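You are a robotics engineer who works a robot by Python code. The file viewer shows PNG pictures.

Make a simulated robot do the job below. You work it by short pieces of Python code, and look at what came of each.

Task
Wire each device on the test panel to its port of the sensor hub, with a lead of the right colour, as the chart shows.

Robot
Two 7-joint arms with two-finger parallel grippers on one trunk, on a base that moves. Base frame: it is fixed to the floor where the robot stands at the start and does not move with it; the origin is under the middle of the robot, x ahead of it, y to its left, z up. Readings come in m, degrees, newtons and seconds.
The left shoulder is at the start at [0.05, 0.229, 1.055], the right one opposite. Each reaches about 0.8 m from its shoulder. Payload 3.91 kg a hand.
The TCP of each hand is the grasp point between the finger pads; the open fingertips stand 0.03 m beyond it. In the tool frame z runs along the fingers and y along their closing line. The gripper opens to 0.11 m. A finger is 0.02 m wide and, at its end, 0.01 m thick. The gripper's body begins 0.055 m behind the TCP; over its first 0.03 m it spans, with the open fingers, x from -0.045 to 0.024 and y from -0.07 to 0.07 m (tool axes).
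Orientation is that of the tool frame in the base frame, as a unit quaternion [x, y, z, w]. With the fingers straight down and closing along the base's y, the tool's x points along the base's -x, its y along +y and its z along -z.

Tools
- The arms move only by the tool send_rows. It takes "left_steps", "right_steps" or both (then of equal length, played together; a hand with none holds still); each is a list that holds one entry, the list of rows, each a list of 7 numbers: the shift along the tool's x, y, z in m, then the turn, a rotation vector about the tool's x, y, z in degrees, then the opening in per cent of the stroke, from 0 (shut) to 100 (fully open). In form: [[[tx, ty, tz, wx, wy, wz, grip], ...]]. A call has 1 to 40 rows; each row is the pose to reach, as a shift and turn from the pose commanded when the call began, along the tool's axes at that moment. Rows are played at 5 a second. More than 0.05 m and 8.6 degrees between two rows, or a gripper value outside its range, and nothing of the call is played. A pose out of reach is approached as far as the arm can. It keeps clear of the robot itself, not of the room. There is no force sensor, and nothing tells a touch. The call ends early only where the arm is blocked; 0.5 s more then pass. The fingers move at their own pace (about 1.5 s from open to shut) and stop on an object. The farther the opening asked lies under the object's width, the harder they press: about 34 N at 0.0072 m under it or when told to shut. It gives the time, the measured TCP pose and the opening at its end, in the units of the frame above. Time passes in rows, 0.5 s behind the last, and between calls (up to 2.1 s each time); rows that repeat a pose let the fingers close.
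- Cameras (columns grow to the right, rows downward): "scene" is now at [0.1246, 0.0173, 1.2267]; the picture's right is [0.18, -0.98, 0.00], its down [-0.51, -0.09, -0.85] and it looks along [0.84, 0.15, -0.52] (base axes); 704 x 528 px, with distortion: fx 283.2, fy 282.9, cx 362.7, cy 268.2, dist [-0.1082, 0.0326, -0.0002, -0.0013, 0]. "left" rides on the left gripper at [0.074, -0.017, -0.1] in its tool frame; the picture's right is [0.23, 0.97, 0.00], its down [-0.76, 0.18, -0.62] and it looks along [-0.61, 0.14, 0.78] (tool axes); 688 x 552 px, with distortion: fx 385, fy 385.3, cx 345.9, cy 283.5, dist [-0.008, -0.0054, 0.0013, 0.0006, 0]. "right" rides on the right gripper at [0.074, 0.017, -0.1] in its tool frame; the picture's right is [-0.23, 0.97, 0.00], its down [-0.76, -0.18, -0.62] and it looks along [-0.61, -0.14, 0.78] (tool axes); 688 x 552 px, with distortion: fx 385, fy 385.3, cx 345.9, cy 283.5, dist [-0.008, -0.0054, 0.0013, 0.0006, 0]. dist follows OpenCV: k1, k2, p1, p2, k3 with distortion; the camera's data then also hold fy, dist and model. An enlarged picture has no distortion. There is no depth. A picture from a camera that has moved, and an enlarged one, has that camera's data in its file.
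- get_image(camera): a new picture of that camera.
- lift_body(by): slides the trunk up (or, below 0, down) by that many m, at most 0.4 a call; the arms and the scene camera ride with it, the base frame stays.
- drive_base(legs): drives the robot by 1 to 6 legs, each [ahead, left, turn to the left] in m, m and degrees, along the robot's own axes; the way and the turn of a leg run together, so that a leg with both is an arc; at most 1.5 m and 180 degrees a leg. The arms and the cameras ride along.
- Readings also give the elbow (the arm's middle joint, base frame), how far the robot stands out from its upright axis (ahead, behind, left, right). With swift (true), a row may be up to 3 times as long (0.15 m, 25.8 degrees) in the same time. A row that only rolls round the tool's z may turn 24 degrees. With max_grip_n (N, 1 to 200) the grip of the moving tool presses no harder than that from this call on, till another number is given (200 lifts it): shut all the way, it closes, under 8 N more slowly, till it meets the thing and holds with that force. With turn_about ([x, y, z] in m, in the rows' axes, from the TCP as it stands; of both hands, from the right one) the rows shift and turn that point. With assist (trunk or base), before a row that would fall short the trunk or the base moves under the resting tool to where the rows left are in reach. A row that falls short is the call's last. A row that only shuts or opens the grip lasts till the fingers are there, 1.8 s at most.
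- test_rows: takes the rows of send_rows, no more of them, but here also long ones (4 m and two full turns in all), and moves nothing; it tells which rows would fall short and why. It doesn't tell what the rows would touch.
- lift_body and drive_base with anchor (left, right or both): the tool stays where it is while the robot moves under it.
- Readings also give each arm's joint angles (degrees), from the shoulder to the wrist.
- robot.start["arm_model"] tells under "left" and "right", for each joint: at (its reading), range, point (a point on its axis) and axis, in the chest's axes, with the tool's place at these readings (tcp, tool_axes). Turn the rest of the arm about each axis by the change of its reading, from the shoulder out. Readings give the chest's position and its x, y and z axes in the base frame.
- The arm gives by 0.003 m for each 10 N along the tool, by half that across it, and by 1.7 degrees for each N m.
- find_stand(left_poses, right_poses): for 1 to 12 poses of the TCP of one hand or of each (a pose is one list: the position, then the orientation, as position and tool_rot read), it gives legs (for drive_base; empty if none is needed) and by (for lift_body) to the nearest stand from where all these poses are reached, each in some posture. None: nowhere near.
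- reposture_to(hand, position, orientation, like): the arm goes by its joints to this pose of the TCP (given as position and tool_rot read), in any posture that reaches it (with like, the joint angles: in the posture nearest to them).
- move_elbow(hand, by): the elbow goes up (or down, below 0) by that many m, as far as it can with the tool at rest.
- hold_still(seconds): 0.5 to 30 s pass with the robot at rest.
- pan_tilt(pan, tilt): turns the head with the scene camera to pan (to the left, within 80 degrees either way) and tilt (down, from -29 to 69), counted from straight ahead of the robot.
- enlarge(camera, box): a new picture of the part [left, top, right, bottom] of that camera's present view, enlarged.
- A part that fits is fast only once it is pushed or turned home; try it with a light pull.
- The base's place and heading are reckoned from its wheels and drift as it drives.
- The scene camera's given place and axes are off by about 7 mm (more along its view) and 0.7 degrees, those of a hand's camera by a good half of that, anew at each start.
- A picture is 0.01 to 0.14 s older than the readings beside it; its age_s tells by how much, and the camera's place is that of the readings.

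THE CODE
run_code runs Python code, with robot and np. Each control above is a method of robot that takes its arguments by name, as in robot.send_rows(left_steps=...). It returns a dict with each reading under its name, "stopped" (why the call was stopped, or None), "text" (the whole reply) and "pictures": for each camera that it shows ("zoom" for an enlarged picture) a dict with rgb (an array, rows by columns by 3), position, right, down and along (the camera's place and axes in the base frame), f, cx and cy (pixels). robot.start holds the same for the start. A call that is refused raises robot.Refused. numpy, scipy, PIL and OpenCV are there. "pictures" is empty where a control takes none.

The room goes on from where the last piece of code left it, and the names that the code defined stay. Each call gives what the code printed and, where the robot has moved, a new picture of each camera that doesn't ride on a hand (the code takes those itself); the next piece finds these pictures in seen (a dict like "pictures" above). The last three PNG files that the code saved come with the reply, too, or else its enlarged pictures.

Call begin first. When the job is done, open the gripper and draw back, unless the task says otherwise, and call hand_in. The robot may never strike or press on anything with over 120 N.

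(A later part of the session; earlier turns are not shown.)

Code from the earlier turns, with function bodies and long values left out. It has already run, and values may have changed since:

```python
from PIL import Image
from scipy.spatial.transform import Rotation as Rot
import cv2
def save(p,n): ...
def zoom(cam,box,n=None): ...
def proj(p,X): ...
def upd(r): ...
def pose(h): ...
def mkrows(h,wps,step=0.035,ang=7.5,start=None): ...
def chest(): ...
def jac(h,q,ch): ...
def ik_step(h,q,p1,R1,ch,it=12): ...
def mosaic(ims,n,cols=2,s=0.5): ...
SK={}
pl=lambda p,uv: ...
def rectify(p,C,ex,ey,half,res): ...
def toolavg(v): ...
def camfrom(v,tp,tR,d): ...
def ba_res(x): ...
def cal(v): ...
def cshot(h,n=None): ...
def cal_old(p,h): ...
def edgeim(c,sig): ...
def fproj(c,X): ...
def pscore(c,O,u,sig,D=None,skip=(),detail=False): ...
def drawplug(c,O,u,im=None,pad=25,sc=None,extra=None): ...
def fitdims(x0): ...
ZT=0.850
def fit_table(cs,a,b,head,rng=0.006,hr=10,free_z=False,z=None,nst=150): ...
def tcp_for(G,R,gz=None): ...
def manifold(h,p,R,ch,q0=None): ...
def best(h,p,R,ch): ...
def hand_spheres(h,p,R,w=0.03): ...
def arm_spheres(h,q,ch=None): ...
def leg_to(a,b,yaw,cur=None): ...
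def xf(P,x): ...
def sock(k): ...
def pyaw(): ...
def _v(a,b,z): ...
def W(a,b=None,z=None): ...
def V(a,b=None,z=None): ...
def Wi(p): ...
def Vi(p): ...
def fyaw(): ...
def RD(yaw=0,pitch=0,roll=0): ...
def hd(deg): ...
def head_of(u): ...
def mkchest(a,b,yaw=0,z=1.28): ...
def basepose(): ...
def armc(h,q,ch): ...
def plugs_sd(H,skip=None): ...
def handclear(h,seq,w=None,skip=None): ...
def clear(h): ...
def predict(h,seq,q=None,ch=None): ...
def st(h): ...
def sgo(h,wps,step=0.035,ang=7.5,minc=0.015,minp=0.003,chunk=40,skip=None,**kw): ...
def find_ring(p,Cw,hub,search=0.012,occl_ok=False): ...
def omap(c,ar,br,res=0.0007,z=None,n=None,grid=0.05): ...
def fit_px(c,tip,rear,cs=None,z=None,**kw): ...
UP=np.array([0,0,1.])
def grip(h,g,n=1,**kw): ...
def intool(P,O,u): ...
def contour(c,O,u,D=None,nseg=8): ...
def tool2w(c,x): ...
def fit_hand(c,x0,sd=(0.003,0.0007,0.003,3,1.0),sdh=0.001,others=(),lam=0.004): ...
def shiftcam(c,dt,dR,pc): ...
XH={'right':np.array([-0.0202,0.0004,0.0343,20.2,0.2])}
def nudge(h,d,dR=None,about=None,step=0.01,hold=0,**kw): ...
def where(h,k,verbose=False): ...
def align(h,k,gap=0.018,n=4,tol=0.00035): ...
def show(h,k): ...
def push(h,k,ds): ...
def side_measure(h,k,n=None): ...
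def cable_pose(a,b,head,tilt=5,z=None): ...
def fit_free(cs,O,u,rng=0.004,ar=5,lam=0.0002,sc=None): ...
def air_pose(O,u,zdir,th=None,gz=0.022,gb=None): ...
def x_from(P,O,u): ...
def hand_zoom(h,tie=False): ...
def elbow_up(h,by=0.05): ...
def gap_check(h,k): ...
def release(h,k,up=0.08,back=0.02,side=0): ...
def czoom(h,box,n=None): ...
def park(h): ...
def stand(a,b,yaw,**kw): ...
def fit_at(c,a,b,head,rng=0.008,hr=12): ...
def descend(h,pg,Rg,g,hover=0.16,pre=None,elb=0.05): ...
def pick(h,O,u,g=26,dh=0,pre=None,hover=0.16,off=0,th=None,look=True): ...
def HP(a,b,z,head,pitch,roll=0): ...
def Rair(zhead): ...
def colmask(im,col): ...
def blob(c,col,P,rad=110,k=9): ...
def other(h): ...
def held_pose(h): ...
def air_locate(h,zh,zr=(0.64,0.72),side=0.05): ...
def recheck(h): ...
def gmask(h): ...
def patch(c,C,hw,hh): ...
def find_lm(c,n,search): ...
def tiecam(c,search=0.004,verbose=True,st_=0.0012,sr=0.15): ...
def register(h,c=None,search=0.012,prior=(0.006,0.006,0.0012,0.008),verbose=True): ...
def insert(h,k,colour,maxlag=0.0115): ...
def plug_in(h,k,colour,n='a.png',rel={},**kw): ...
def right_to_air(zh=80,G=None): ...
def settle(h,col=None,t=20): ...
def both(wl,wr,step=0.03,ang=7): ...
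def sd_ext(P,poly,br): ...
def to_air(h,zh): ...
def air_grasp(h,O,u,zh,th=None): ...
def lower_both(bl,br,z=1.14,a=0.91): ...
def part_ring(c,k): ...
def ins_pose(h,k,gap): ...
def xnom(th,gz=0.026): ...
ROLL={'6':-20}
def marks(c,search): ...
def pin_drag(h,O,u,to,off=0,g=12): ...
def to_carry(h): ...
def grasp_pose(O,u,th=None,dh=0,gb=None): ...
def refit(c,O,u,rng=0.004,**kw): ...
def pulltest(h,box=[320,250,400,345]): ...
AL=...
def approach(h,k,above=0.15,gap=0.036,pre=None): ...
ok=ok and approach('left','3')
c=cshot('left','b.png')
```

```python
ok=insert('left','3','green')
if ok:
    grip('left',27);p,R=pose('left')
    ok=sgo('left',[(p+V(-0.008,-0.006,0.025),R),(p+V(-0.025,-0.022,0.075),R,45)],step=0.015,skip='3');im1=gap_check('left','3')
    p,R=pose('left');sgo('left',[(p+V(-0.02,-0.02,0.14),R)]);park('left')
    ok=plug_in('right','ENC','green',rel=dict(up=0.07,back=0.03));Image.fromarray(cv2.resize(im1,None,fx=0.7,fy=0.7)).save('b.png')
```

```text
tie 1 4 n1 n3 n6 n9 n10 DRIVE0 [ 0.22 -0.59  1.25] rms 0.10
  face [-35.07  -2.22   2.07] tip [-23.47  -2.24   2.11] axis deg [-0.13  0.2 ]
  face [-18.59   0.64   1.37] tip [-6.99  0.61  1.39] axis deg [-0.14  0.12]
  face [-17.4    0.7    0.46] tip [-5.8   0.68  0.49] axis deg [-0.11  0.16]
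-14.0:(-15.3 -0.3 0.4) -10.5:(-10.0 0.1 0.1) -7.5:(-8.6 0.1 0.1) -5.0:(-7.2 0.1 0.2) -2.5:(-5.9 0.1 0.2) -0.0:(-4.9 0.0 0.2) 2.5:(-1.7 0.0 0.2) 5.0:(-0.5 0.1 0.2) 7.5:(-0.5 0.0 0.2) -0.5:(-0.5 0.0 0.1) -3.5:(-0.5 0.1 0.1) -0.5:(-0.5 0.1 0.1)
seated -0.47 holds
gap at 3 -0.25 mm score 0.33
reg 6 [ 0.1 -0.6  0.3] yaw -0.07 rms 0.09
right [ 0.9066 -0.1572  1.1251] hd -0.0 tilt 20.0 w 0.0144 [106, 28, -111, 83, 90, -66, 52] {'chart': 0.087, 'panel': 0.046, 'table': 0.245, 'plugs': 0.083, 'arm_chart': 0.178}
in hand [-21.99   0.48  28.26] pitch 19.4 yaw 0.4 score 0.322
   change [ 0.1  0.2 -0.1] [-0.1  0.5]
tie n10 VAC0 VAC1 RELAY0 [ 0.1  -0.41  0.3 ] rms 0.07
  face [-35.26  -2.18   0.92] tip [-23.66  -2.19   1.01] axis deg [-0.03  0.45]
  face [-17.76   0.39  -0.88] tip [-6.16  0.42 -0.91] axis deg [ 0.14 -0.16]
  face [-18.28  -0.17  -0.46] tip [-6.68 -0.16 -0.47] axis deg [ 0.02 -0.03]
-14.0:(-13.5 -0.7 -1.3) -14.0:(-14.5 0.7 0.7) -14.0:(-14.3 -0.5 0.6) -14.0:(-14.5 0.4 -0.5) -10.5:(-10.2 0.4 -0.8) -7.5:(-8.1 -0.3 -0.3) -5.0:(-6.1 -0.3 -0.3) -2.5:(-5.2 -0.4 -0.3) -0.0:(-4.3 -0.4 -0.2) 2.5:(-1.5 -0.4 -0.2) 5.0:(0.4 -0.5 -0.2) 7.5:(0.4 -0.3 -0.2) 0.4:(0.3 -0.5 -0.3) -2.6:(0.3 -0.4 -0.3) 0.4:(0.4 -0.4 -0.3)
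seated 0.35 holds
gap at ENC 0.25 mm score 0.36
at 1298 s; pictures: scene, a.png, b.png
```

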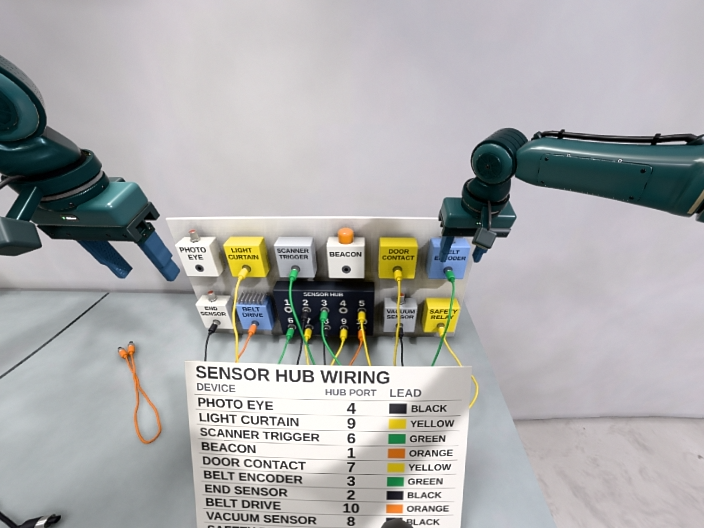

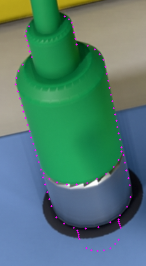

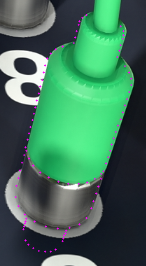

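```python
p,R=pose('right');sgo('right',[(p+V(-0.04,0,0.08),R)]);park('right')
stand(0.24,0.48,0)
sgo('left',[HP(0.80,0.52,1.22,-20,25)+(100,)]);register('left',search=0.02);register('left')
sgo('left',[HP(0.68,0.58,1.15,-30,0),HP(0.59,0.55,1.04,-80,0)+(70,)]);c=cshot('left');omap(c,(0.46,0.72),(0.42,0.74),0.0006,n='a.png');st('left')
upd(robot.pan_tilt(pan=10,tilt=40))
```

```text
stand [0.231 0.482 0.229]
reg 17 [ 1.5 -1.3  1.1] yaw -0.23 rms 0.06
reg 17 [-0.   0.   1.1] yaw 0.00 rms 0.06
left [0.5897 0.5471 1.0684] hd -79.9 tilt 0.2 w 0.0771 [93, 29, -98, 118, 89, -83, 9] {'chart': 0.225, 'panel': 0.328, 'table': 0.188, 'plugs': 0.333, 'arm_chart': 0.268}
at 1316 s; pictures: scene, a.png
```

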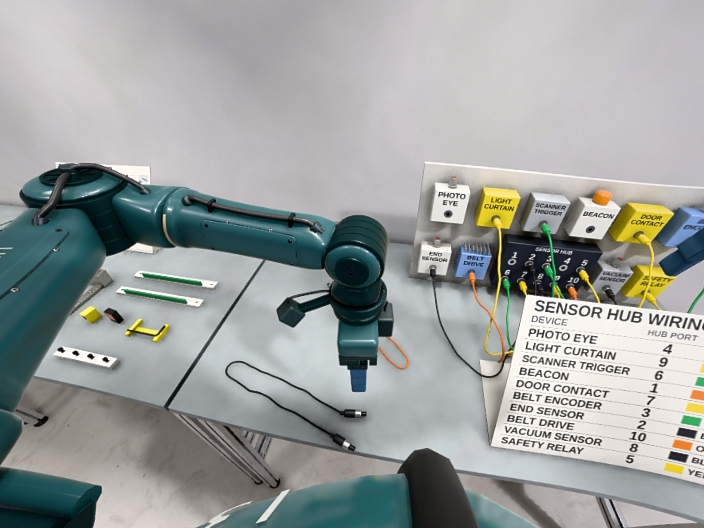

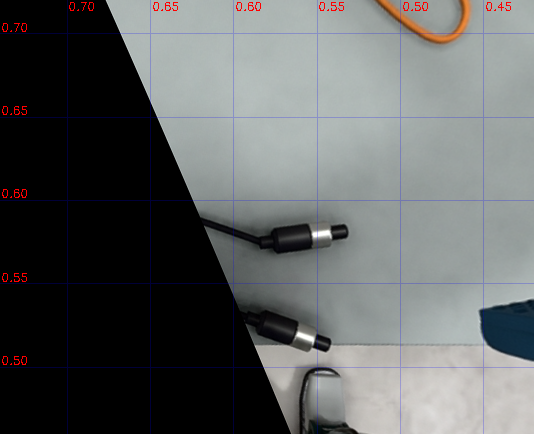

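```python
A_=fit_at(c,0.520,0.563,-110)
ok=pick('left',*A_,g=30)
if ok:
    ok=sgo('left',[HP(0.60,0.58,0.98,-95,20),HP(0.68,0.62,1.15,-50,20),HP(0.70,0.62,1.32,0,40)],step=0.02);st('left')
```

```text
plug face [0.5164 0.5534 0.858 ] head -109.3 score 0.352
refit [0.517 0.555 0.858] head -109.0 score 0.366 moved [0.5 1.6 0. ]
width 0.0143 off target [-0.6 -0.1 -0.5]
in hand [-21.56  -0.07  33.82] pitch 20.5 yaw 0.2 score 0.419
expected [-20.6   0.   33.2]
left [0.6819 0.6183 1.3406] hd -0.2 tilt 40.0 w 0.0143 [121, 42, -84, 116, 84, -93, 74] {'chart': 0.359, 'panel': 0.33, 'table': 0.463, 'plugs': 0.435, 'arm_chart': 0.465}
at 1328 s; pictures: scene, a.png
```

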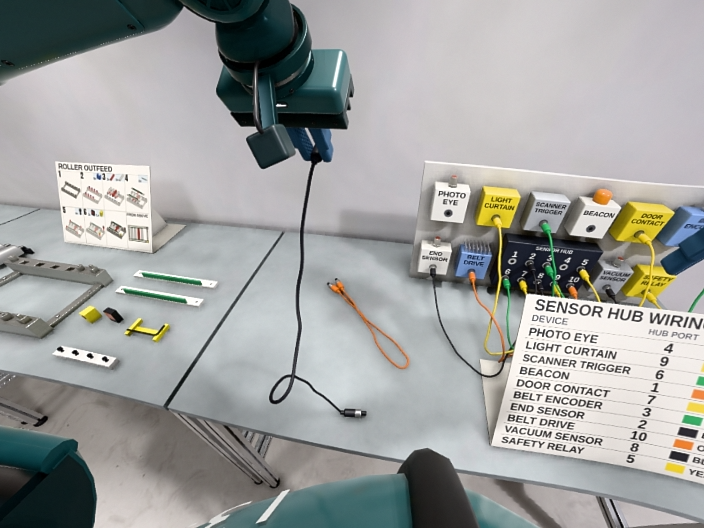

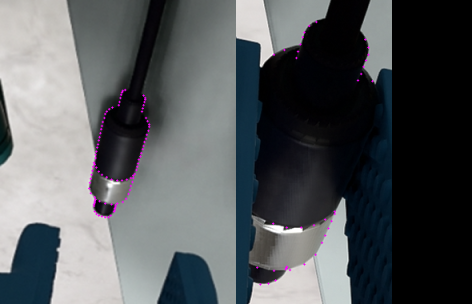

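```python
ok=sgo('left',[HP(0.70,0.61,1.48,0,62),HP(0.71,0.60,1.68,0,90),HP(0.70,0.58,1.875,-8,108)],step=0.016);st('left')
upd(robot.pan_tilt(pan=8,tilt=22))
ok=ok and to_air('right',85)
if ok: settle('right');AL=air_locate('right',85)
```

```text
left [0.6748 0.5831 1.8658] hd -7.8 tilt 108.1 w 0.0143 [150, 12, -71, 48, 56, -60, 37] {'chart': 0.669, 'panel': 0.649, 'table': 0.881, 'plugs': 0.755, 'arm_chart': 0.547}
motion px 0
free [0.7    0.5832 1.2194] [ 0.0041  0.0292 -0.9996] score 0.369
hang [   1.8    4.3 -622.4]
free [0.7001 0.5835 1.219 ] [ 0.0023  0.02   -0.9998] score 0.373
at 1368 s; pictures: scene, a.png
```

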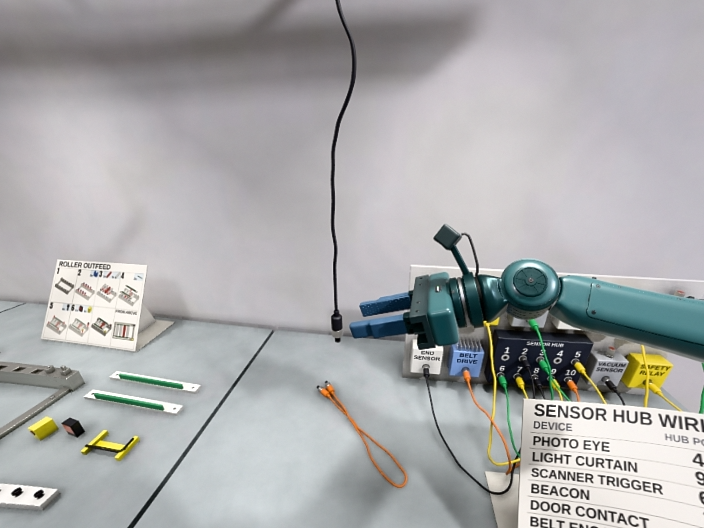

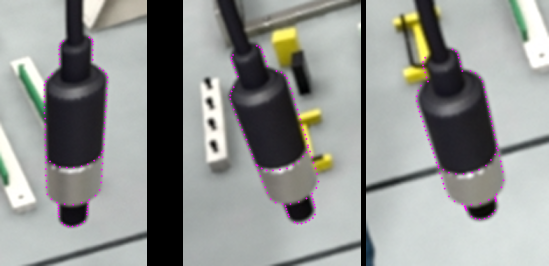

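```python
ok=air_grasp('right',*AL) and to_carry('right')
ROLL['4']=4
if ok:
    stand(0.33,0.22,3);upd(robot.pan_tilt(pan=-3,tilt=33))
    ok=lower_both(0.385,0.085,z=None,a=0.88);upd(robot.hold_still(seconds=1));zoom('scene',[220,200,540,420],'b.png')
    print(best('left',*ins_pose('left','EYE',0.03),chest()),best('right',*ins_pose('right','4',0.03),chest()),handclear('right',[(*ins_pose('right','4',g),27) for g in(0,0.02,0.036)]))
```

```text
width 0.0146 expected [-22.1   0.   30.1] 20.0
in hand [-22.55   0.36  32.01] pitch 18.4 yaw 0.0 score 0.435
stand [0.328 0.222 3.052]
register: too few ['CURT0', 'CURT1']
reg 7 [-0.2 -0.3  0.8] yaw -0.08 rms 0.04
reg 7 [-0.   0.   0.8] yaw -0.01 rms 0.04
(0.212, 0.212, [106, 30, -110, 84, 89, -67, 51]) (0.101, 0.072, [111, 21, -144, 86, 101, -35, 62]) {'chart': 0.052, 'panel': 0.007, 'table': 0.126, 'plugs': 0.011}
at 1395 s; pictures: scene, a.png, b.png
```

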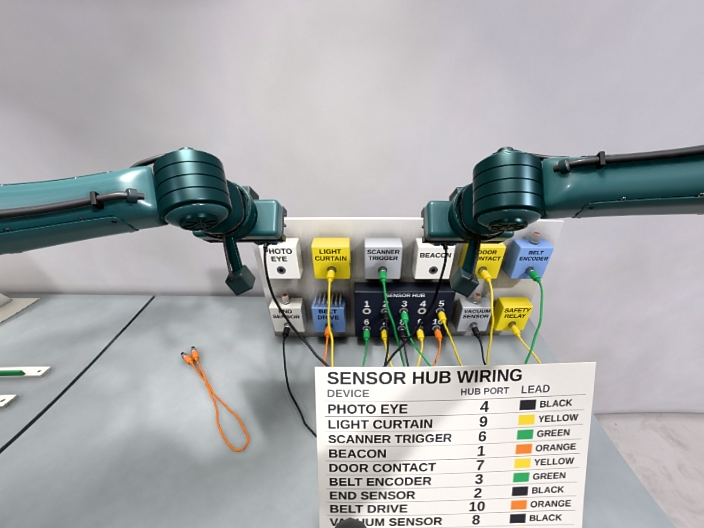

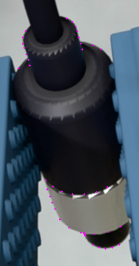

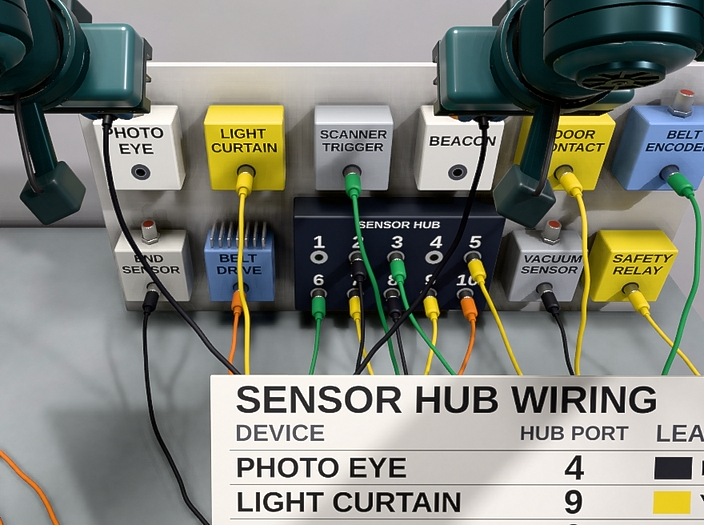

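```python
ok=both([HP(0.885,0.385,1.22,0,20),HP(0.89,0.39,1.14,0,20)],[HP(0.885,0.075,1.22,0,20),HP(0.89,0.075,1.14,0,20)],step=0.02,ang=5)
ok=ok and plug_in('right','4','black',rel=dict(up=0.08,back=0.025,side=-0.005))
```

```text
reg 16 [-0.7 -1.   0.6] yaw 0.04 rms 0.07
right [0.9075 0.0774 1.0067] hd 0.1 tilt 19.4 w 0.0146 [98, 33, -120, 87, 82, -52, 63] {'chart': 0.054, 'panel': 0.041, 'table': 0.126, 'plugs': 0.022, 'arm_chart': 0.082}
in hand [-22.26   0.61  31.32] pitch 18.6 yaw 0.4 score 0.312
   change [-0.3  0.2  0.1] [-0.6  0.4]
tie 1 n6 n7 n8 VAC0 VAC1 [-0.41 -0.95  0.78] rms 0.09
  face [-35.14  -0.56   0.84] tip [-23.54  -0.51   0.8 ] axis deg [ 0.25 -0.22]
  face [-17.62  -0.42  -0.11] tip [-6.02 -0.36 -0.17] axis deg [ 0.3  -0.31]
-14.0:(-13.9 -0.7 1.3) -14.0:(-14.5 -0.6 -0.3) -10.5:(-11.5 -0.2 0.3) -7.5:(-9.6 -0.2 0.3) -5.0:(-7.6 -0.2 0.3) -2.5:(-6.7 -0.2 0.3) -0.0:(-5.5 -0.1 0.4) 2.5:(-5.0 -0.1 0.4) 5.0:(-1.0 -0.1 0.3) 7.5:(-1.0 -0.1 0.3) -1.0:(-1.0 -0.1 0.3) -4.0:(-1.1 -0.1 0.3) -1.0:(-1.2 -0.1 0.3)
seated -1.01 holds
gap at 4 0.25 mm score 0.29
at 1414 s; pictures: scene, a.png
```

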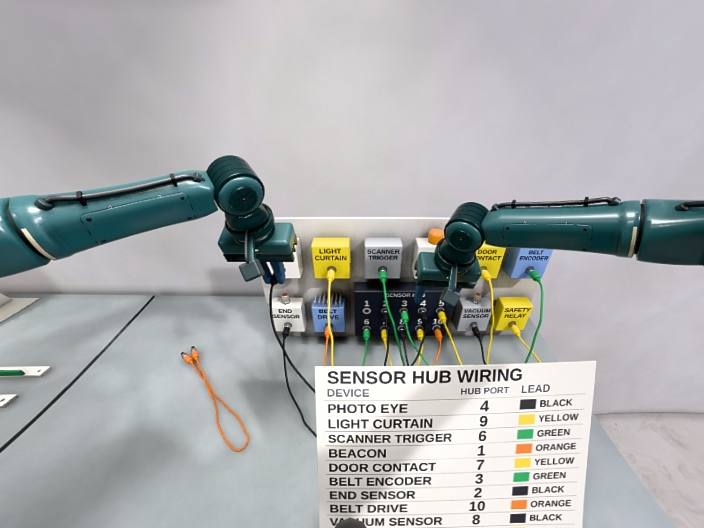

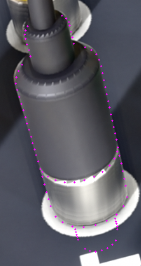

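```python
p,R=pose('right');sgo('right',[(p+V(-0.03,0,0.14),R)]);park('right')
ok=plug_in('left','EYE','black',rel=dict(up=0.07,back=0.03))
```

```text
reg 8 [-1.   0.8  0. ] yaw -0.02 rms 0.10
left [0.9059 0.4039 1.1289] hd 0.3 tilt 20.9 w 0.0143 [96, 34, -96, 86, 79, -75, 52] {'chart': 0.12, 'panel': 0.046, 'table': 0.249, 'plugs': 0.085, 'arm_chart': 0.209}
in hand [-21.71  -0.19  33.8 ] pitch 20.3 yaw -0.1 score 0.354
   change [-0.2 -0.1 -0. ] [-0.3 -0.3]
tie n6 DRIVE0 DRIVE1 END1 [-1.44 -0.49  0.06] rms 0.07
  face [-35.66  -0.3    0.61] tip [-24.06  -0.23   0.68] axis deg [0.38 0.36]
  face [-18.96  -0.82   0.24] tip [-7.36 -0.74  0.31] axis deg [0.42 0.38]
  face [-17.38   0.35  -0.51] tip [-5.78  0.33 -0.53] axis deg [-0.11 -0.1 ]
-14.0:(-14.7 0.5 -0.7) -14.0:(-14.5 1.1 -0.7) -14.0:(-14.5 0.1 -0.8) -14.0:(-14.3 0.1 -0.1) -10.5:(-11.2 0.2 0.5) -7.5:(-9.6 0.1 0.5) -5.0:(-6.9 0.4 0.5) -2.5:(-6.4 0.3 0.7) -0.0:(-5.4 0.0 0.7) 2.5:(-1.6 0.1 0.7) 5.0:(-0.6 -0.0 0.6) 7.5:(-0.7 0.0 0.7) -0.7:(-0.6 0.1 0.4) -3.7:(-0.8 0.1 0.6) -0.7:(-0.7 0.1 0.6)
seated -0.6 holds
gap at EYE 0.25 mm score 0.38
at 1435 s; pictures: scene, a.png
```

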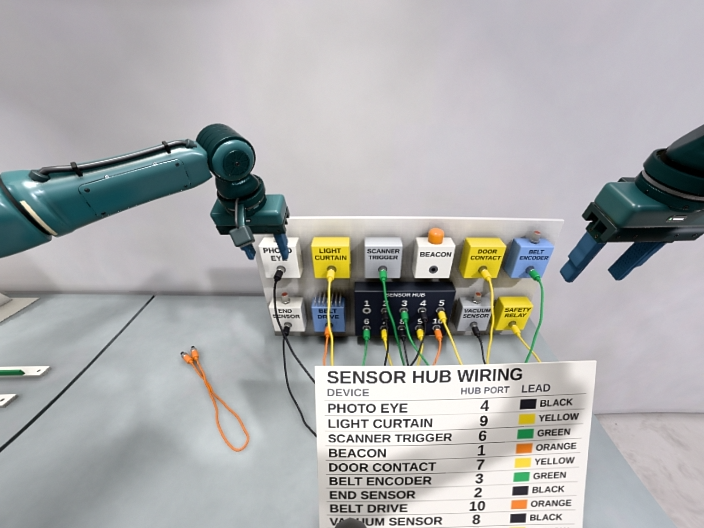

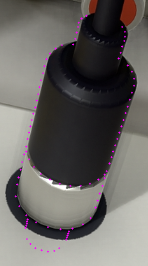

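```python
for th in(25,30,35):
    for ro in(-6,-10,-14):
        XH['left']=xnom(th,0.0275);ROLL['1']=ro;print(th,ro,handclear('left',[(*ins_pose('left','1',g),27) for g in(0,0.02,0.036)])['plugs'],end=' | ')
    print()
p,R=pose('left');sgo('left',[(p+V(-0.04,0,0.08),R)]);park('left')
stand(0.315,0.48,-7)
sgo('left',[HP(0.84,0.52,1.22,-20,20)+(100,)]);register('left',search=0.02);register('left')
sgo('left',[HP(0.90,0.68,1.04,25,8)+(70,)]);c=cshot('left');omap(c,(0.80,1.02),(0.56,0.80),0.0005,n='a.png');st('left')
upd(robot.pan_tilt(pan=15,tilt=38))
```

```text
25 -6 -0.001 | 25 -10 0.0 | 25 -14 0.003 | 
30 -6 0.009 | 30 -10 0.009 | 30 -14 0.009 | 
35 -6 0.012 | 35 -10 0.012 | 35 -14 0.013 | 
stand [ 0.312  0.484 -7.279]
reg 12 [1.1 2.  1. ] yaw 0.15 rms 0.09
reg 11 [ 0. -0.  1.] yaw 0.01 rms 0.10
left [0.9009 0.6802 1.064 ] hd 25.0 tilt 8.1 w 0.0771 [92, 43, -98, 82, 85, -80, 72] {'chart': 0.326, 'panel': 0.16, 'table': 0.184, 'plugs': 0.207, 'arm_chart': 0.392}
at 1448 s; pictures: scene, a.png
```

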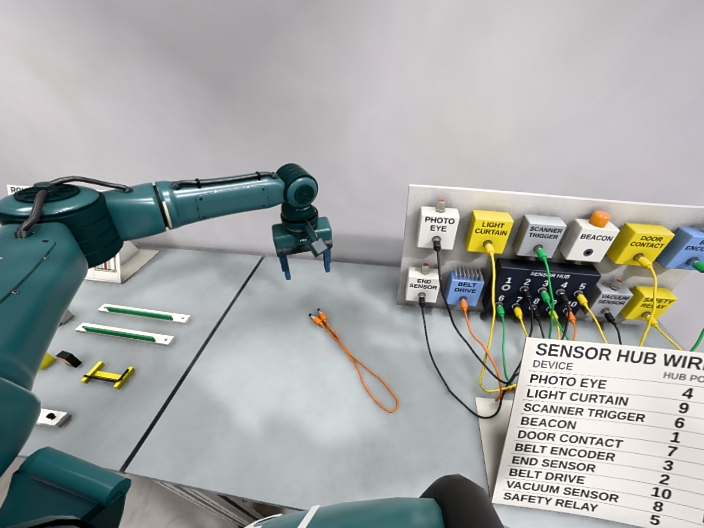

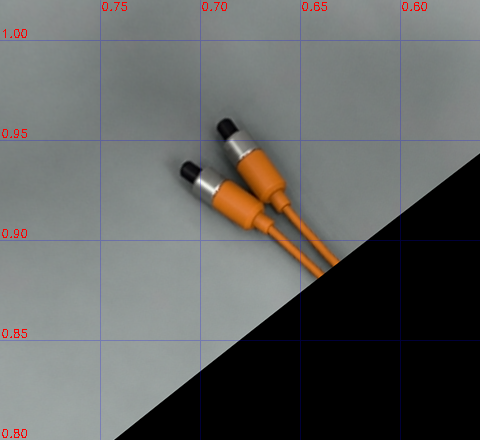

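```python
ROLL['1']=-10
A_=fit_at(c,0.9225,0.691,52);O,u=A_
R=RD(head_of(u),4);pg=tcp_for(np.r_[(O+u*0.0148)[:2],ZT+0.002],R,0.03)
ok=sgo('left',[(pg+UP*0.07,R,14),(pg+UP*0.022,R)],step=0.025) and sgo('left',[(pg,R)],step=0.006)
w=grip('left',0,2);print(w)
if ok and 0.006<w<0.01:
    ok=sgo('left',[cable_pose(0.945,0.775,62,4,z=0.855),cable_pose(0.945,0.775,62,4,z=0.852)],step=0.01);grip('left',16);p,R=pose('left')
    sgo('left',[(p+UP*0.04,R),HP(0.91,0.73,1.02,50,10)+(50,)])
c=cshot('left');omap(c,(0.80,1.02),(0.60,0.86),0.0006,n='a.png');
```

```text
plug face [0.93   0.6988 0.858 ] head 54.4 score 0.283
0.0076
at 1456 s; pictures: scene, a.png
```

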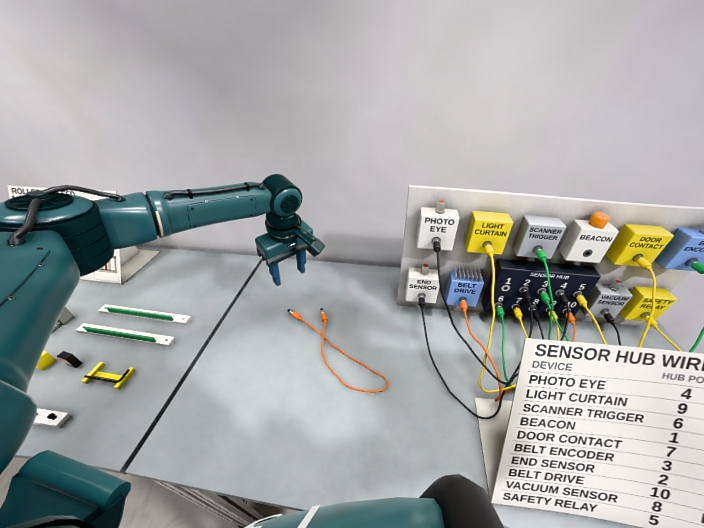

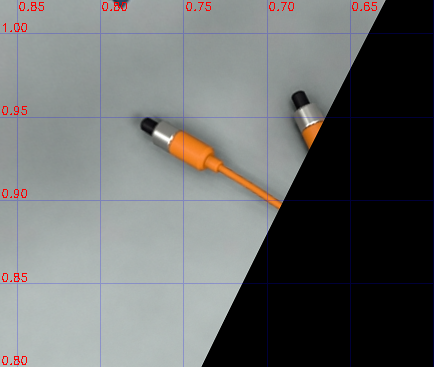

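```python
A_=fit_at(c,0.9365,0.757,58)
ok=pick('left',*A_,th=33,g=28,hover=0.12)
import shutil;shutil.copy('a.png','b.png')
ok=ok and sgo('left',[HP(0.92,0.76,1.08,40,30),HP(0.90,0.72,1.32,10,50)],step=0.025) and sgo('left',[HP(0.89,0.70,1.48,0,72),HP(0.85,0.66,1.68,-3,98),HP(0.78,0.58,1.875,-11,114)],step=0.016);st('left')
upd(robot.pan_tilt(pan=10,tilt=22))
ok=ok and to_air('right',83)
if ok: settle('right');AL=air_locate('right',83)
```

```text
plug face [0.9406 0.7639 0.858 ] head 59.7 score 0.298
refit [0.9401 0.7643 0.858 ] head 59.6 score 0.297 moved [-0.5  0.4  0. ]
width 0.0146 off target [-0.  -0.3 -0.2]
in hand [-18.28  -0.07  39.64] pitch 32.4 yaw 0.1 score 0.277
expected [-18.6   0.   39.9]
left [0.7567 0.5817 1.8642] hd -10.9 tilt 114.1 w 0.0146 [151, 23, -77, 61, 52, -57, 43] {'chart': 0.652, 'panel': 0.589, 'table': 0.872, 'plugs': 0.677, 'arm_chart': 0.477}
motion px 0
free [0.7727 0.5832 1.2234] [-0.0016  0.0209 -0.9998] score 0.303
hang [  -4.7    5.1 -618.7]
free [0.7728 0.5834 1.2232] [ 0.0007  0.0163 -0.9999] score 0.310
at 1508 s; pictures: scene, b.png, a.png
```

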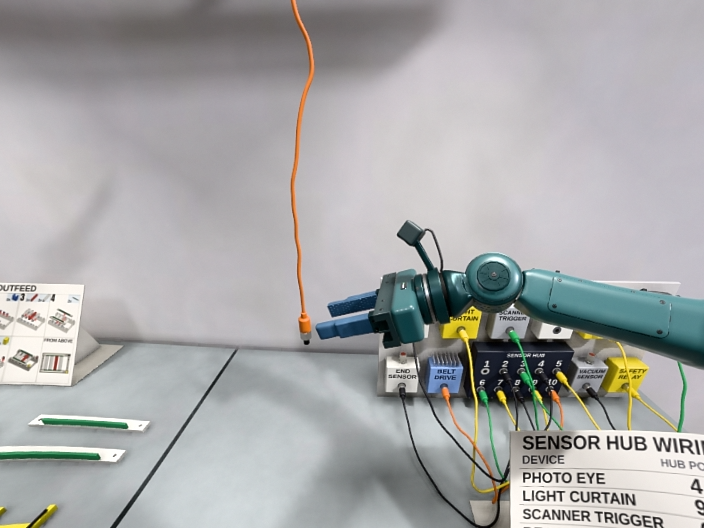

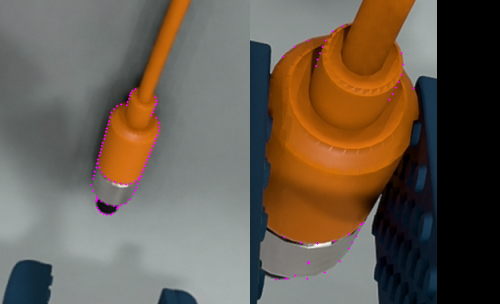

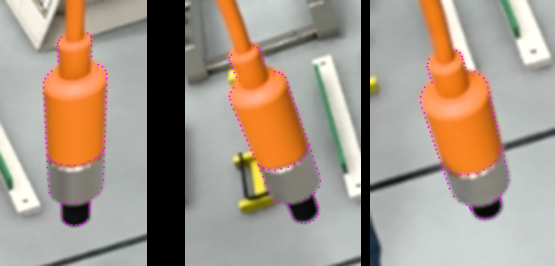

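```python
ok=air_grasp('right',*AL) and to_carry('right')
if ok:
    stand(0.33,0.13,-1);upd(robot.pan_tilt(pan=0,tilt=33))
    ok=both([HP(0.89,0.24,1.40,0,62)],[HP(0.89,0.03,1.40,0,52)],step=0.02,ang=5);upd(robot.hold_still(seconds=3))
    ok=ok and both([HP(0.89,0.24,1.24,0,58)],[HP(0.89,0.03,1.24,0,48)],step=0.02,ang=5);register('right',search=0.02);register('left')
    upd(robot.hold_still(seconds=1));zoom('scene',[220,200,540,420],'b.png')
    print(best('left',*ins_pose('left','1',0.03),chest()),best('right',*ins_pose('right','BEACON',0.03),chest()),handclear('left',[(*ins_pose('left','1',g),27) for g in(0,0.02,0.036)]))
```

```text
width 0.0144 expected [-20.6   0.   29.7] 20.0
in hand [-22.28   0.34  28.07] pitch 18.8 yaw -0.0 score 0.364
stand [ 0.327  0.13  -1.038]
reg 9 [ 0.2 -2.3  1.2] yaw -0.03 rms 0.06
reg 5 [-0.2  0.8  0.3] yaw -0.07 rms 0.03
(0.063, 0.048, [111, 13, -145, 91, 65, -27, 105]) (0.185, 0.158, [124, 1, -144, 76, 127, -45, 51]) {'chart': 0.029, 'panel': 0.013, 'table': 0.127, 'plugs': 0.012}
at 1539 s; pictures: scene, a.png, b.png
```

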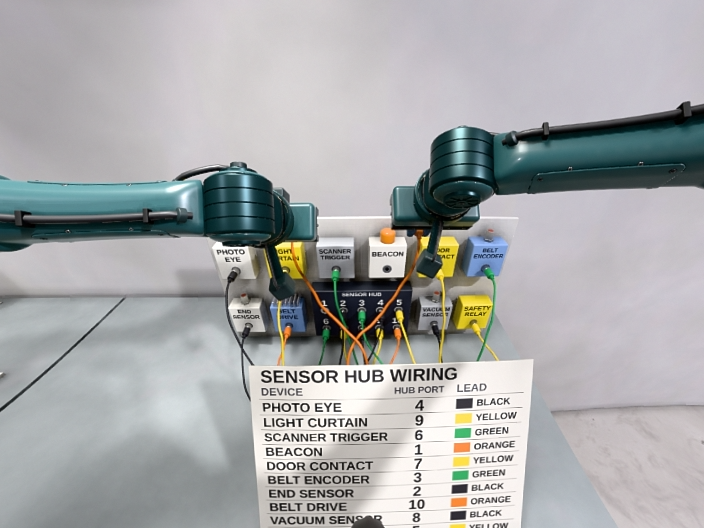

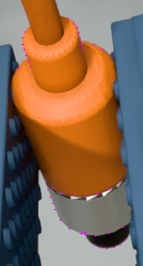

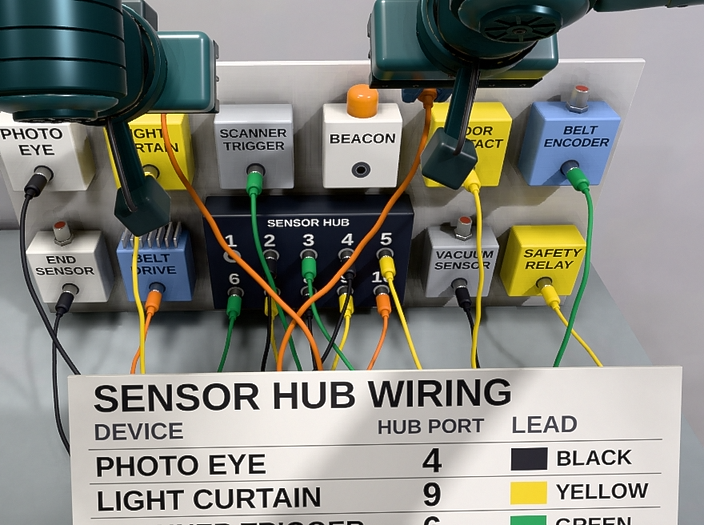

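```python
p,R=ins_pose('left','1',0.034)
ok=both([(p+UP*0.23+V(-0.008,0.006,0),R),(p+UP*0.17+V(-0.008,0.006,0),R)],[HP(0.895,0.04,1.22,0,20),HP(0.895,0.04,1.17,0,20)],step=0.02,ang=5)
register('left');elbow_up('left');p,R=ins_pose('left','1',0.034)
ok=ok and sgo('left',[(p+UP*0.06+V(-0.008,0.003,0),R),(p,R)],step=0.015,chunk=3);st('left')
c=cshot('left','b.png');tiecam(c);x,im=recheck('left');zoom('scene',[220,200,500,400],'a.png');
```

```text
reg 14 [0.8 0.4 0.2] yaw 0.07 rms 0.11
left [0.9023 0.2183 1.0104] hd 0.0 tilt 33.8 w 0.0146 [98, 26, -123, 93, 60, -44, 91] {'chart': 0.031, 'panel': 0.046, 'table': 0.13, 'plugs': 0.024, 'arm_chart': 0.054}
tie n2 n3 n4 n7 n8 h0 h2 DRIVE0 DRIVE1 END1 [0.29 0.1  0.72] rms 0.08
in hand [-18.2   -0.22  39.42] pitch 32.2 yaw -0.2 score 0.336
   change [ 0.1 -0.1 -0.2] [-0.2 -0.3]
at 1547 s; pictures: scene, b.png, a.png
```

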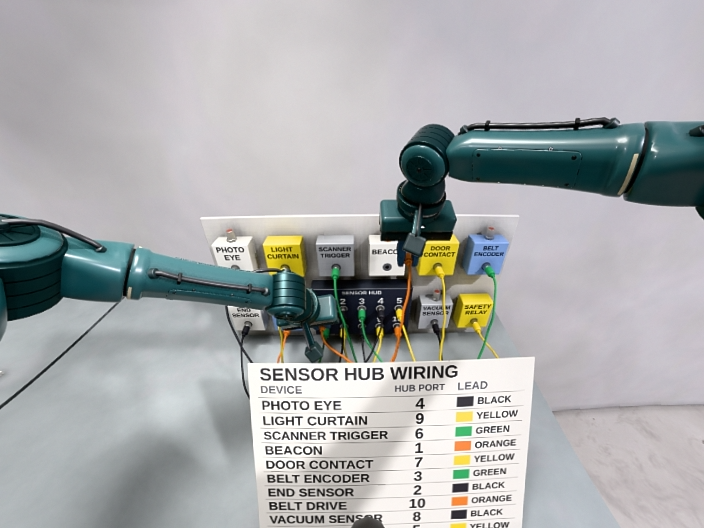

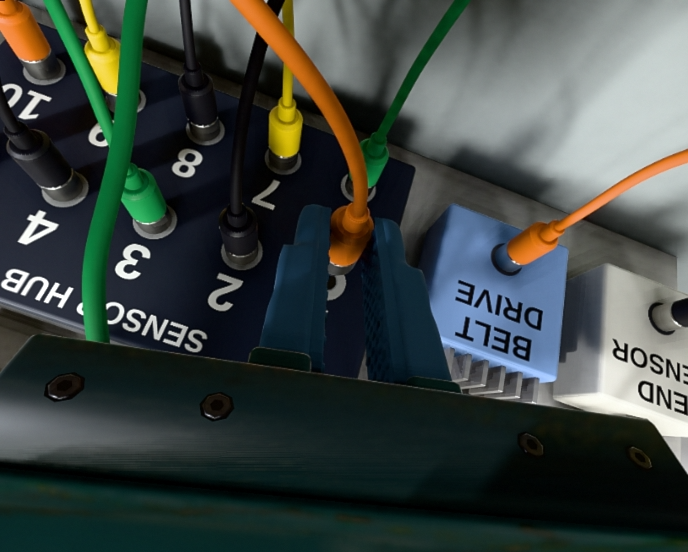

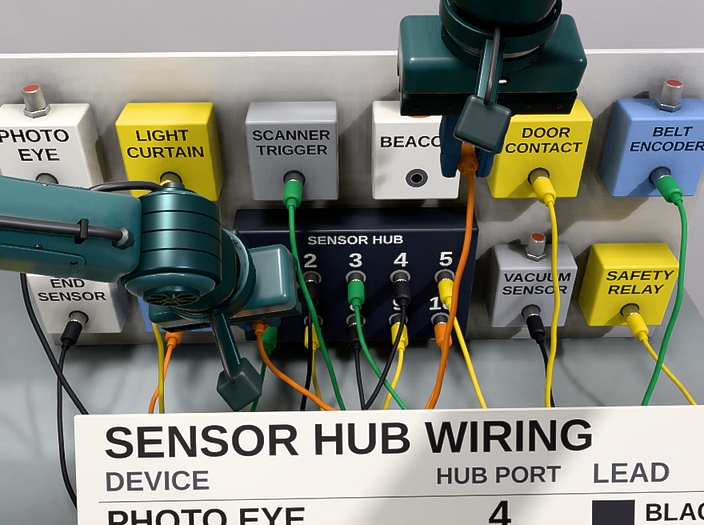

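```python
ok=insert('left','1','orange')
if ok:
    grip('left',27);p,R=pose('left')
    ok=sgo('left',[(p+V(-0.016,0.003,0.022),R),(p+V(-0.035,0.006,0.06),R,40)],step=0.012,skip='1');im1=gap_check('left','1')
    p,R=pose('left');ok=ok and sgo('left',[(p+V(-0.005,0.003,0.17),R)],step=0.02) and park('left')
    Image.fromarray(cv2.resize(im1,None,fx=0.7,fy=0.7)).save('b.png')
    if ok: ok=plug_in('right','BEACON','orange',rel=dict(up=0.07,back=0.03))
```

```text
tie n2 n3 n4 n7 n8 h0 h2 DRIVE0 DRIVE1 END1 [0.28 0.1  0.72] rms 0.08
  face [-33.37   0.29   1.14] tip [-21.77   0.36   1.14] axis deg [ 0.36 -0.  ]
  face [-18.28   0.65  -0.17] tip [-6.68  0.72 -0.17] axis deg [0.33 0.04]
  face [-17.41  -0.33  -0.11] tip [-5.81 -0.28 -0.11] axis deg [0.23 0.03]
-14.0:(-14.1 -0.5 0.2) -10.5:(-10.9 0.2 0.3) -7.5:(-9.0 0.2 0.3) -5.0:(-7.1 0.1 0.3) -2.5:(-6.4 0.1 0.3) -0.0:(-5.5 0.1 0.3) 2.5:(-4.8 0.1 0.3) 5.0:(-0.7 0.2 0.3) 7.5:(-0.7 0.1 0.3) -0.7:(-0.7 0.2 0.2) -3.7:(-0.7 0.1 0.2) -0.7:(-0.8 0.1 0.3)
seated -0.72 holds
gap at 1 0.75 mm score 0.40
reg 18 [ 0.1 -0.7 -0. ] yaw -0.13 rms 0.07
right [0.9076 0.0681 1.1244] hd 0.1 tilt 19.6 w 0.0144 [107, 15, -110, 78, 92, -68, 61] {'chart': 0.087, 'panel': 0.045, 'table': 0.244, 'plugs': 0.081, 'arm_chart': 0.161}
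in hand [-21.97   0.43  28.17] pitch 19.9 yaw 0.2 score 0.294
   change [ 0.4  0.1 -0. ] [0.5 0.2]
tie n1 n2 n3 n4 n5 n7 h0 h1 VAC0 VAC1 RELAY1 [-0.17 -0.95  0.34] rms 0.06
  face [-33.86  -0.68   1.  ] tip [-22.26  -0.68   1.02] axis deg [-0.03  0.1 ]
  face [-18.35  -1.08  -0.9 ] tip [-6.75 -1.09 -0.89] axis deg [-0.06  0.03]
  face [-17.46   0.27   0.74] tip [-5.86  0.27  0.76] axis deg [-0.01  0.08]
-14.0:(-14.5 -0.2 1.0) -14.0:(-14.6 -0.1 -0.1) -10.5:(-9.9 -0.1 -0.1) -7.5:(-8.0 -0.1 -0.1) -5.0:(-5.8 -0.1 -0.1) -2.5:(-5.0 -0.1 -0.1) -0.0:(-4.1 -0.1 -0.0) 2.5:(0.2 -0.0 -0.1) 5.0:(0.3 -0.0 -0.1) 0.3:(0.2 -0.1 -0.1) -2.7:(0.2 -0.1 -0.1) 0.3:(0.3 -0.1 -0.1)
seated 0.22 holds
gap at BEACON 0.25 mm score 0.42
at 1581 s; pictures: scene, b.png, a.png
```

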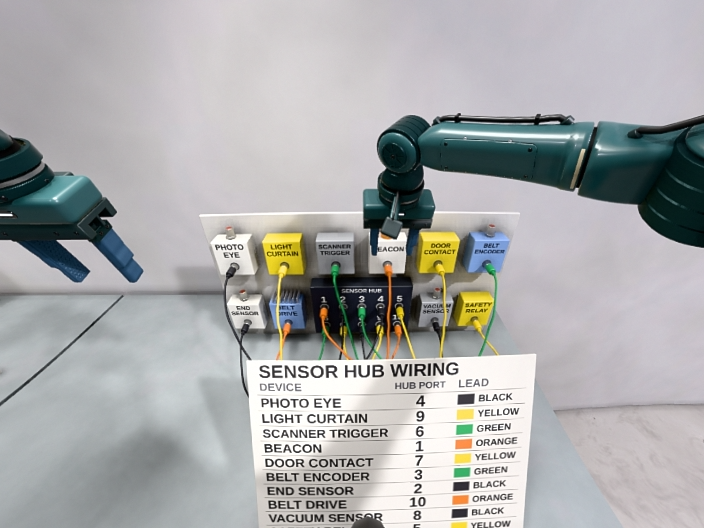

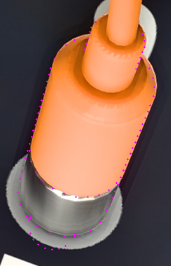

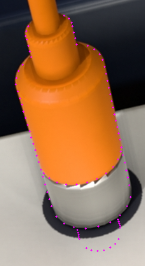

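```python
p,R=pose('right');sgo('right',[(p+V(-0.03,0,0.06),R,100)])
def survey(h,ks):
    c=cshot(h);t=tiecam(c,verbose=False);out=[];ims=[]
    for k in ks:
        u_=proj(c,W(SK[k]-[0.018,0,0]))
        z=shiftcam(czoom(h,[u_[0]-58,u_[1]-46,u_[0]+58,u_[1]+46]),*t)
        gs=np.arange(-0.002,0.010,0.00025);s=[pscore(z,W(SK[k]-[g,0,0]),V(1,0,0),2.5,skip=('pin','tip')) for g in gs];g=gs[int(np.argmax(s))]
        out.append('%s %.2f(%.2f)'%(k,g*1000,max(s)));im=drawplug(z,W(SK[k]),V(1,0,0),pad=30);im=cv2.resize(im,None,fx=0.45,fy=0.45,interpolation=cv2.INTER_AREA);cv2.putText(im,k,(2,14),0,0.5,(255,0,0),2);ims.append(im)
    print(' | '.join(out));return ims
sgo('right',[HP(0.87,-0.05,1.20,0,12)+(100,)]);I=survey('right',['DOOR','VAC','RELAY','5','10','4','9'])
sgo('right',[HP(0.87,-0.12,1.20,0,12)]);I+=survey('right',['ENC']);park('right')
sgo('left',[HP(0.85,0.30,1.26,0,12)+(100,),HP(0.87,0.125,1.20,0,12)]);I+=survey('left',['BEACON','SCAN','1','2','3','6','7','8']);save(cshot('left'),'b.png')
sgo('left',[HP(0.87,0.35,1.20,0,12)]);I+=survey('left',['CURT','EYE','DRIVE','END']);park('left')
mosaic(I,'a.png',7,1)
```

```text
DOOR 0.00(0.31) | VAC 0.25(0.39) | RELAY 0.25(0.35) | 5 -0.25(0.41) | 10 0.00(0.32) | 4 0.00(0.28) | 9 -0.50(0.33)
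ENC 0.00(0.35)
BEACON 0.25(0.38) | SCAN -1.00(0.17) | 1 0.25(0.36) | 2 -0.25(0.28) | 3 -0.50(0.32) | 6 -0.25(0.27) | 7 -0.25(0.34) | 8 0.25(0.30)
CURT 0.00(0.37) | EYE 0.25(0.31) | DRIVE 0.25(0.32) | END 0.25(0.38)
at 1592 s; pictures: scene, b.png, a.png
```

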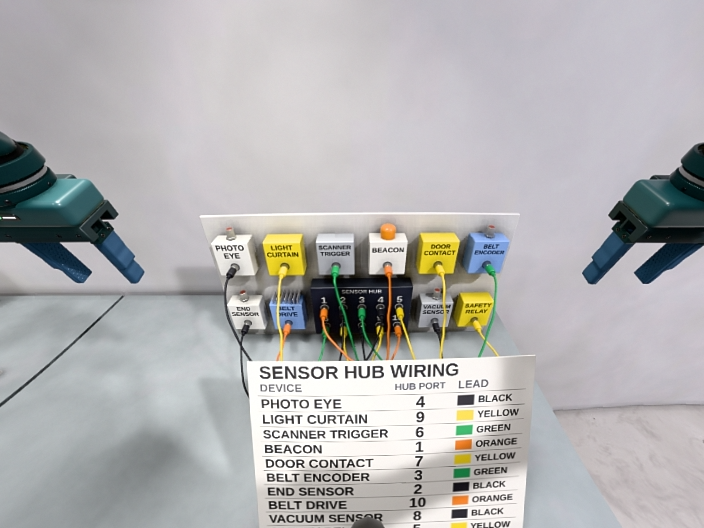

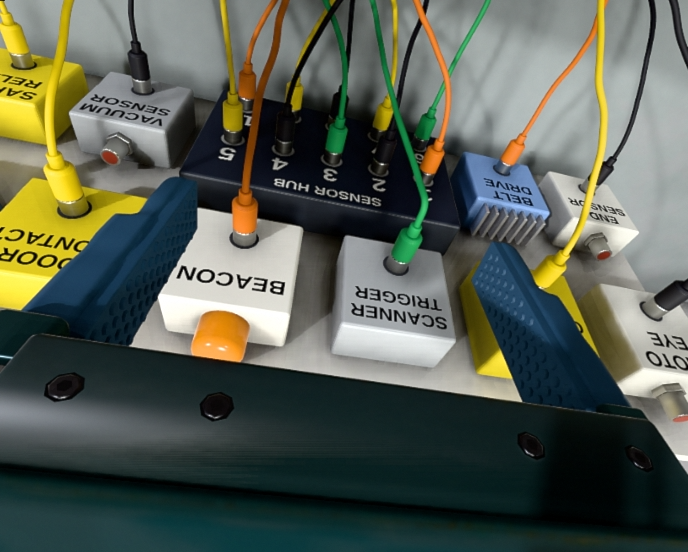

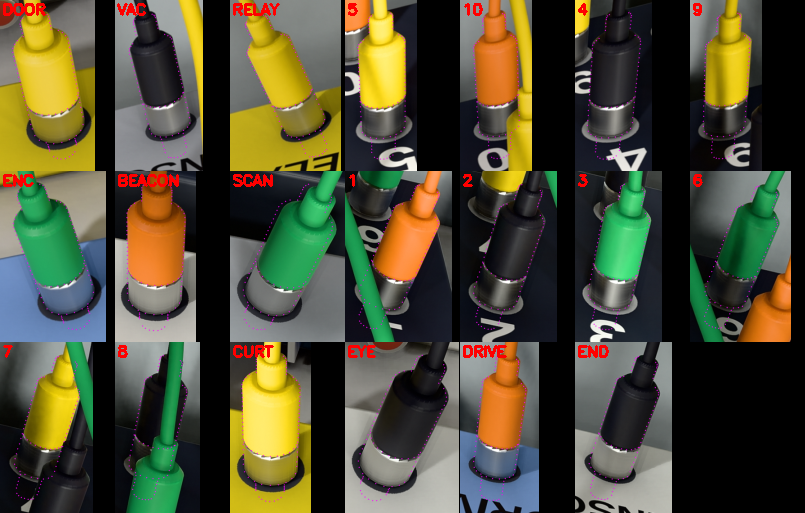

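```python
def tz(h,k):
    c=cshot(h);t=tiecam(c,verbose=False);u_=proj(c,W(SK[k]-[0.018,0,0]));return shiftcam(czoom(h,[u_[0]-58,u_[1]-46,u_[0]+58,u_[1]+46]),*t)
ZS=[]
sgo('left',[HP(0.85,0.30,1.26,0,12)+(100,),HP(0.88,0.18,1.19,0,15)]);ZS.append(tz('left','SCAN'))
sgo('left',[HP(0.88,0.27,1.19,-45,25)]);ZS.append(tz('left','SCAN'))
sgo('left',[HP(0.87,0.125,1.20,0,12)]);ZS.append(tz('left','SCAN'))
O,u=fit_free(ZS,W(SK['SCAN']),V(1,0,0),rng=0.002,ar=8);print((Wi(O)-SK['SCAN'])*1000,np.degrees(Vi(u)[1:]))
mosaic([drawplug(z,O,u,pad=50) for z in ZS],'a.png',3,1)
```

```text
free [0.9718 0.1803 1.1052] [ 0.9992 -0.0081 -0.0398] score 0.331
[-0.7213  0.3915  0.2716] [-0.4616 -2.2792]
at 1598 s; pictures: scene, a.png
```

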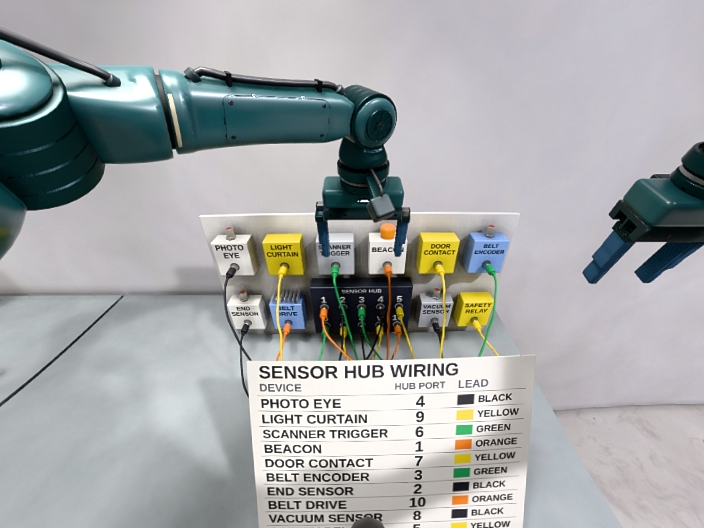

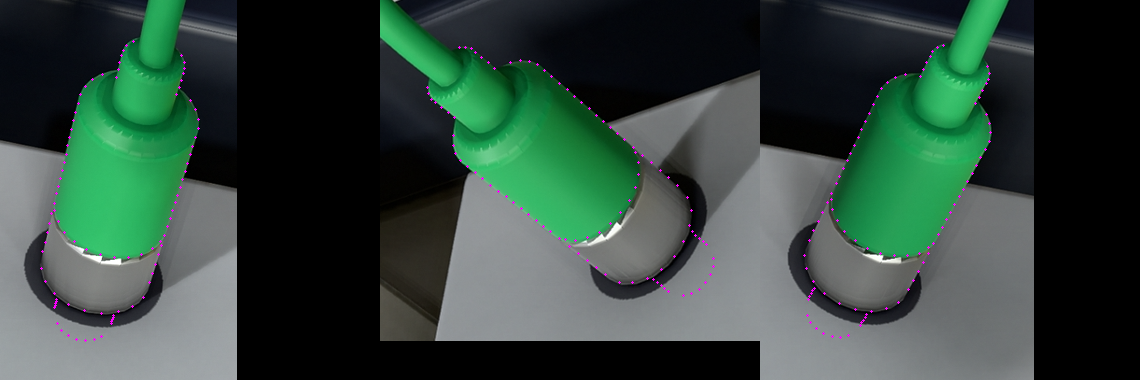

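```python
XH['left']=xnom(20,0.023)
R=RD(0,20-2.3);x=XH['left'];p=O-R.apply(x[:3])
ok=sgo('left',[(p+V(-0.015,0,0.06),R,30),(p+V(-0.006,0,0.02),R),(p,R)],step=0.012,skip='SCAN')
for i in range(2):
    c,e,uw,O1,u1=where('left','SCAN');d=O-O1
    if np.abs(d).max()<0.0006: break
    nudge('left',d)
print(grip('left',0,2));c,e,uw,O1,u1=where('left','SCAN');print(e*1000,np.degrees(uw[1:]))
nudge('left',np.zeros(3),Rot.from_rotvec(np.cross(u1,V(1,0,0))),about=pose('left')[0]+O1-c['tp'])
push('left','SCAN',[0,3,3,2,-8,-3.5,3.5])
im=release('left','SCAN',up=0.07,back=0.03)
ZS=[tz('left','SCAN')];sgo('left',[HP(0.88,0.27,1.20,-45,25)+(100,)]);ZS.append(tz('left','SCAN'))
O,u=fit_free(ZS,W(SK['SCAN']),V(1,0,0),rng=0.002,ar=5);print((Wi(O)-SK['SCAN'])*1000,np.degrees(Vi(u)[1:]))
mosaic([drawplug(z,W(SK['SCAN']),V(1,0,0),pad=50) for z in ZS],'a.png',2,0.8)
```

```text
0.0146
[-0.5148  0.2126  0.9626] [ 0.0439 -1.8575]
  +0 face [-0.56  0.24  0.79] axis [-0.43 -0.3 ] w 0.0146
  +3 face [-0.53  0.24  0.83] axis [-0.41 -0.66] w 0.0146
  +3 face [-0.35  0.21  0.84] axis [-0.38 -0.97] w 0.0146
  +2 face [-0.33  0.27  0.87] axis [-0.37 -1.12] w 0.0146
  +-8 face [-0.33  0.25  0.77] axis [-0.35 -0.41] w 0.0146
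  +-3.5 face [-0.37  0.27  0.71] axis [-0.51  0.08] w 0.0146
  +3.5 face [-0.34  0.33  0.76] axis [-0.51 -0.22] w 0.0146
gap at SCAN 0.50 mm score 0.31
free [0.972  0.1802 1.1049] [ 0.9999 -0.0018 -0.0104] score 0.327
[-0.5351  0.3068  0.0127] [-0.1048 -0.5963]
at 1612 s; pictures: scene, a.png
```

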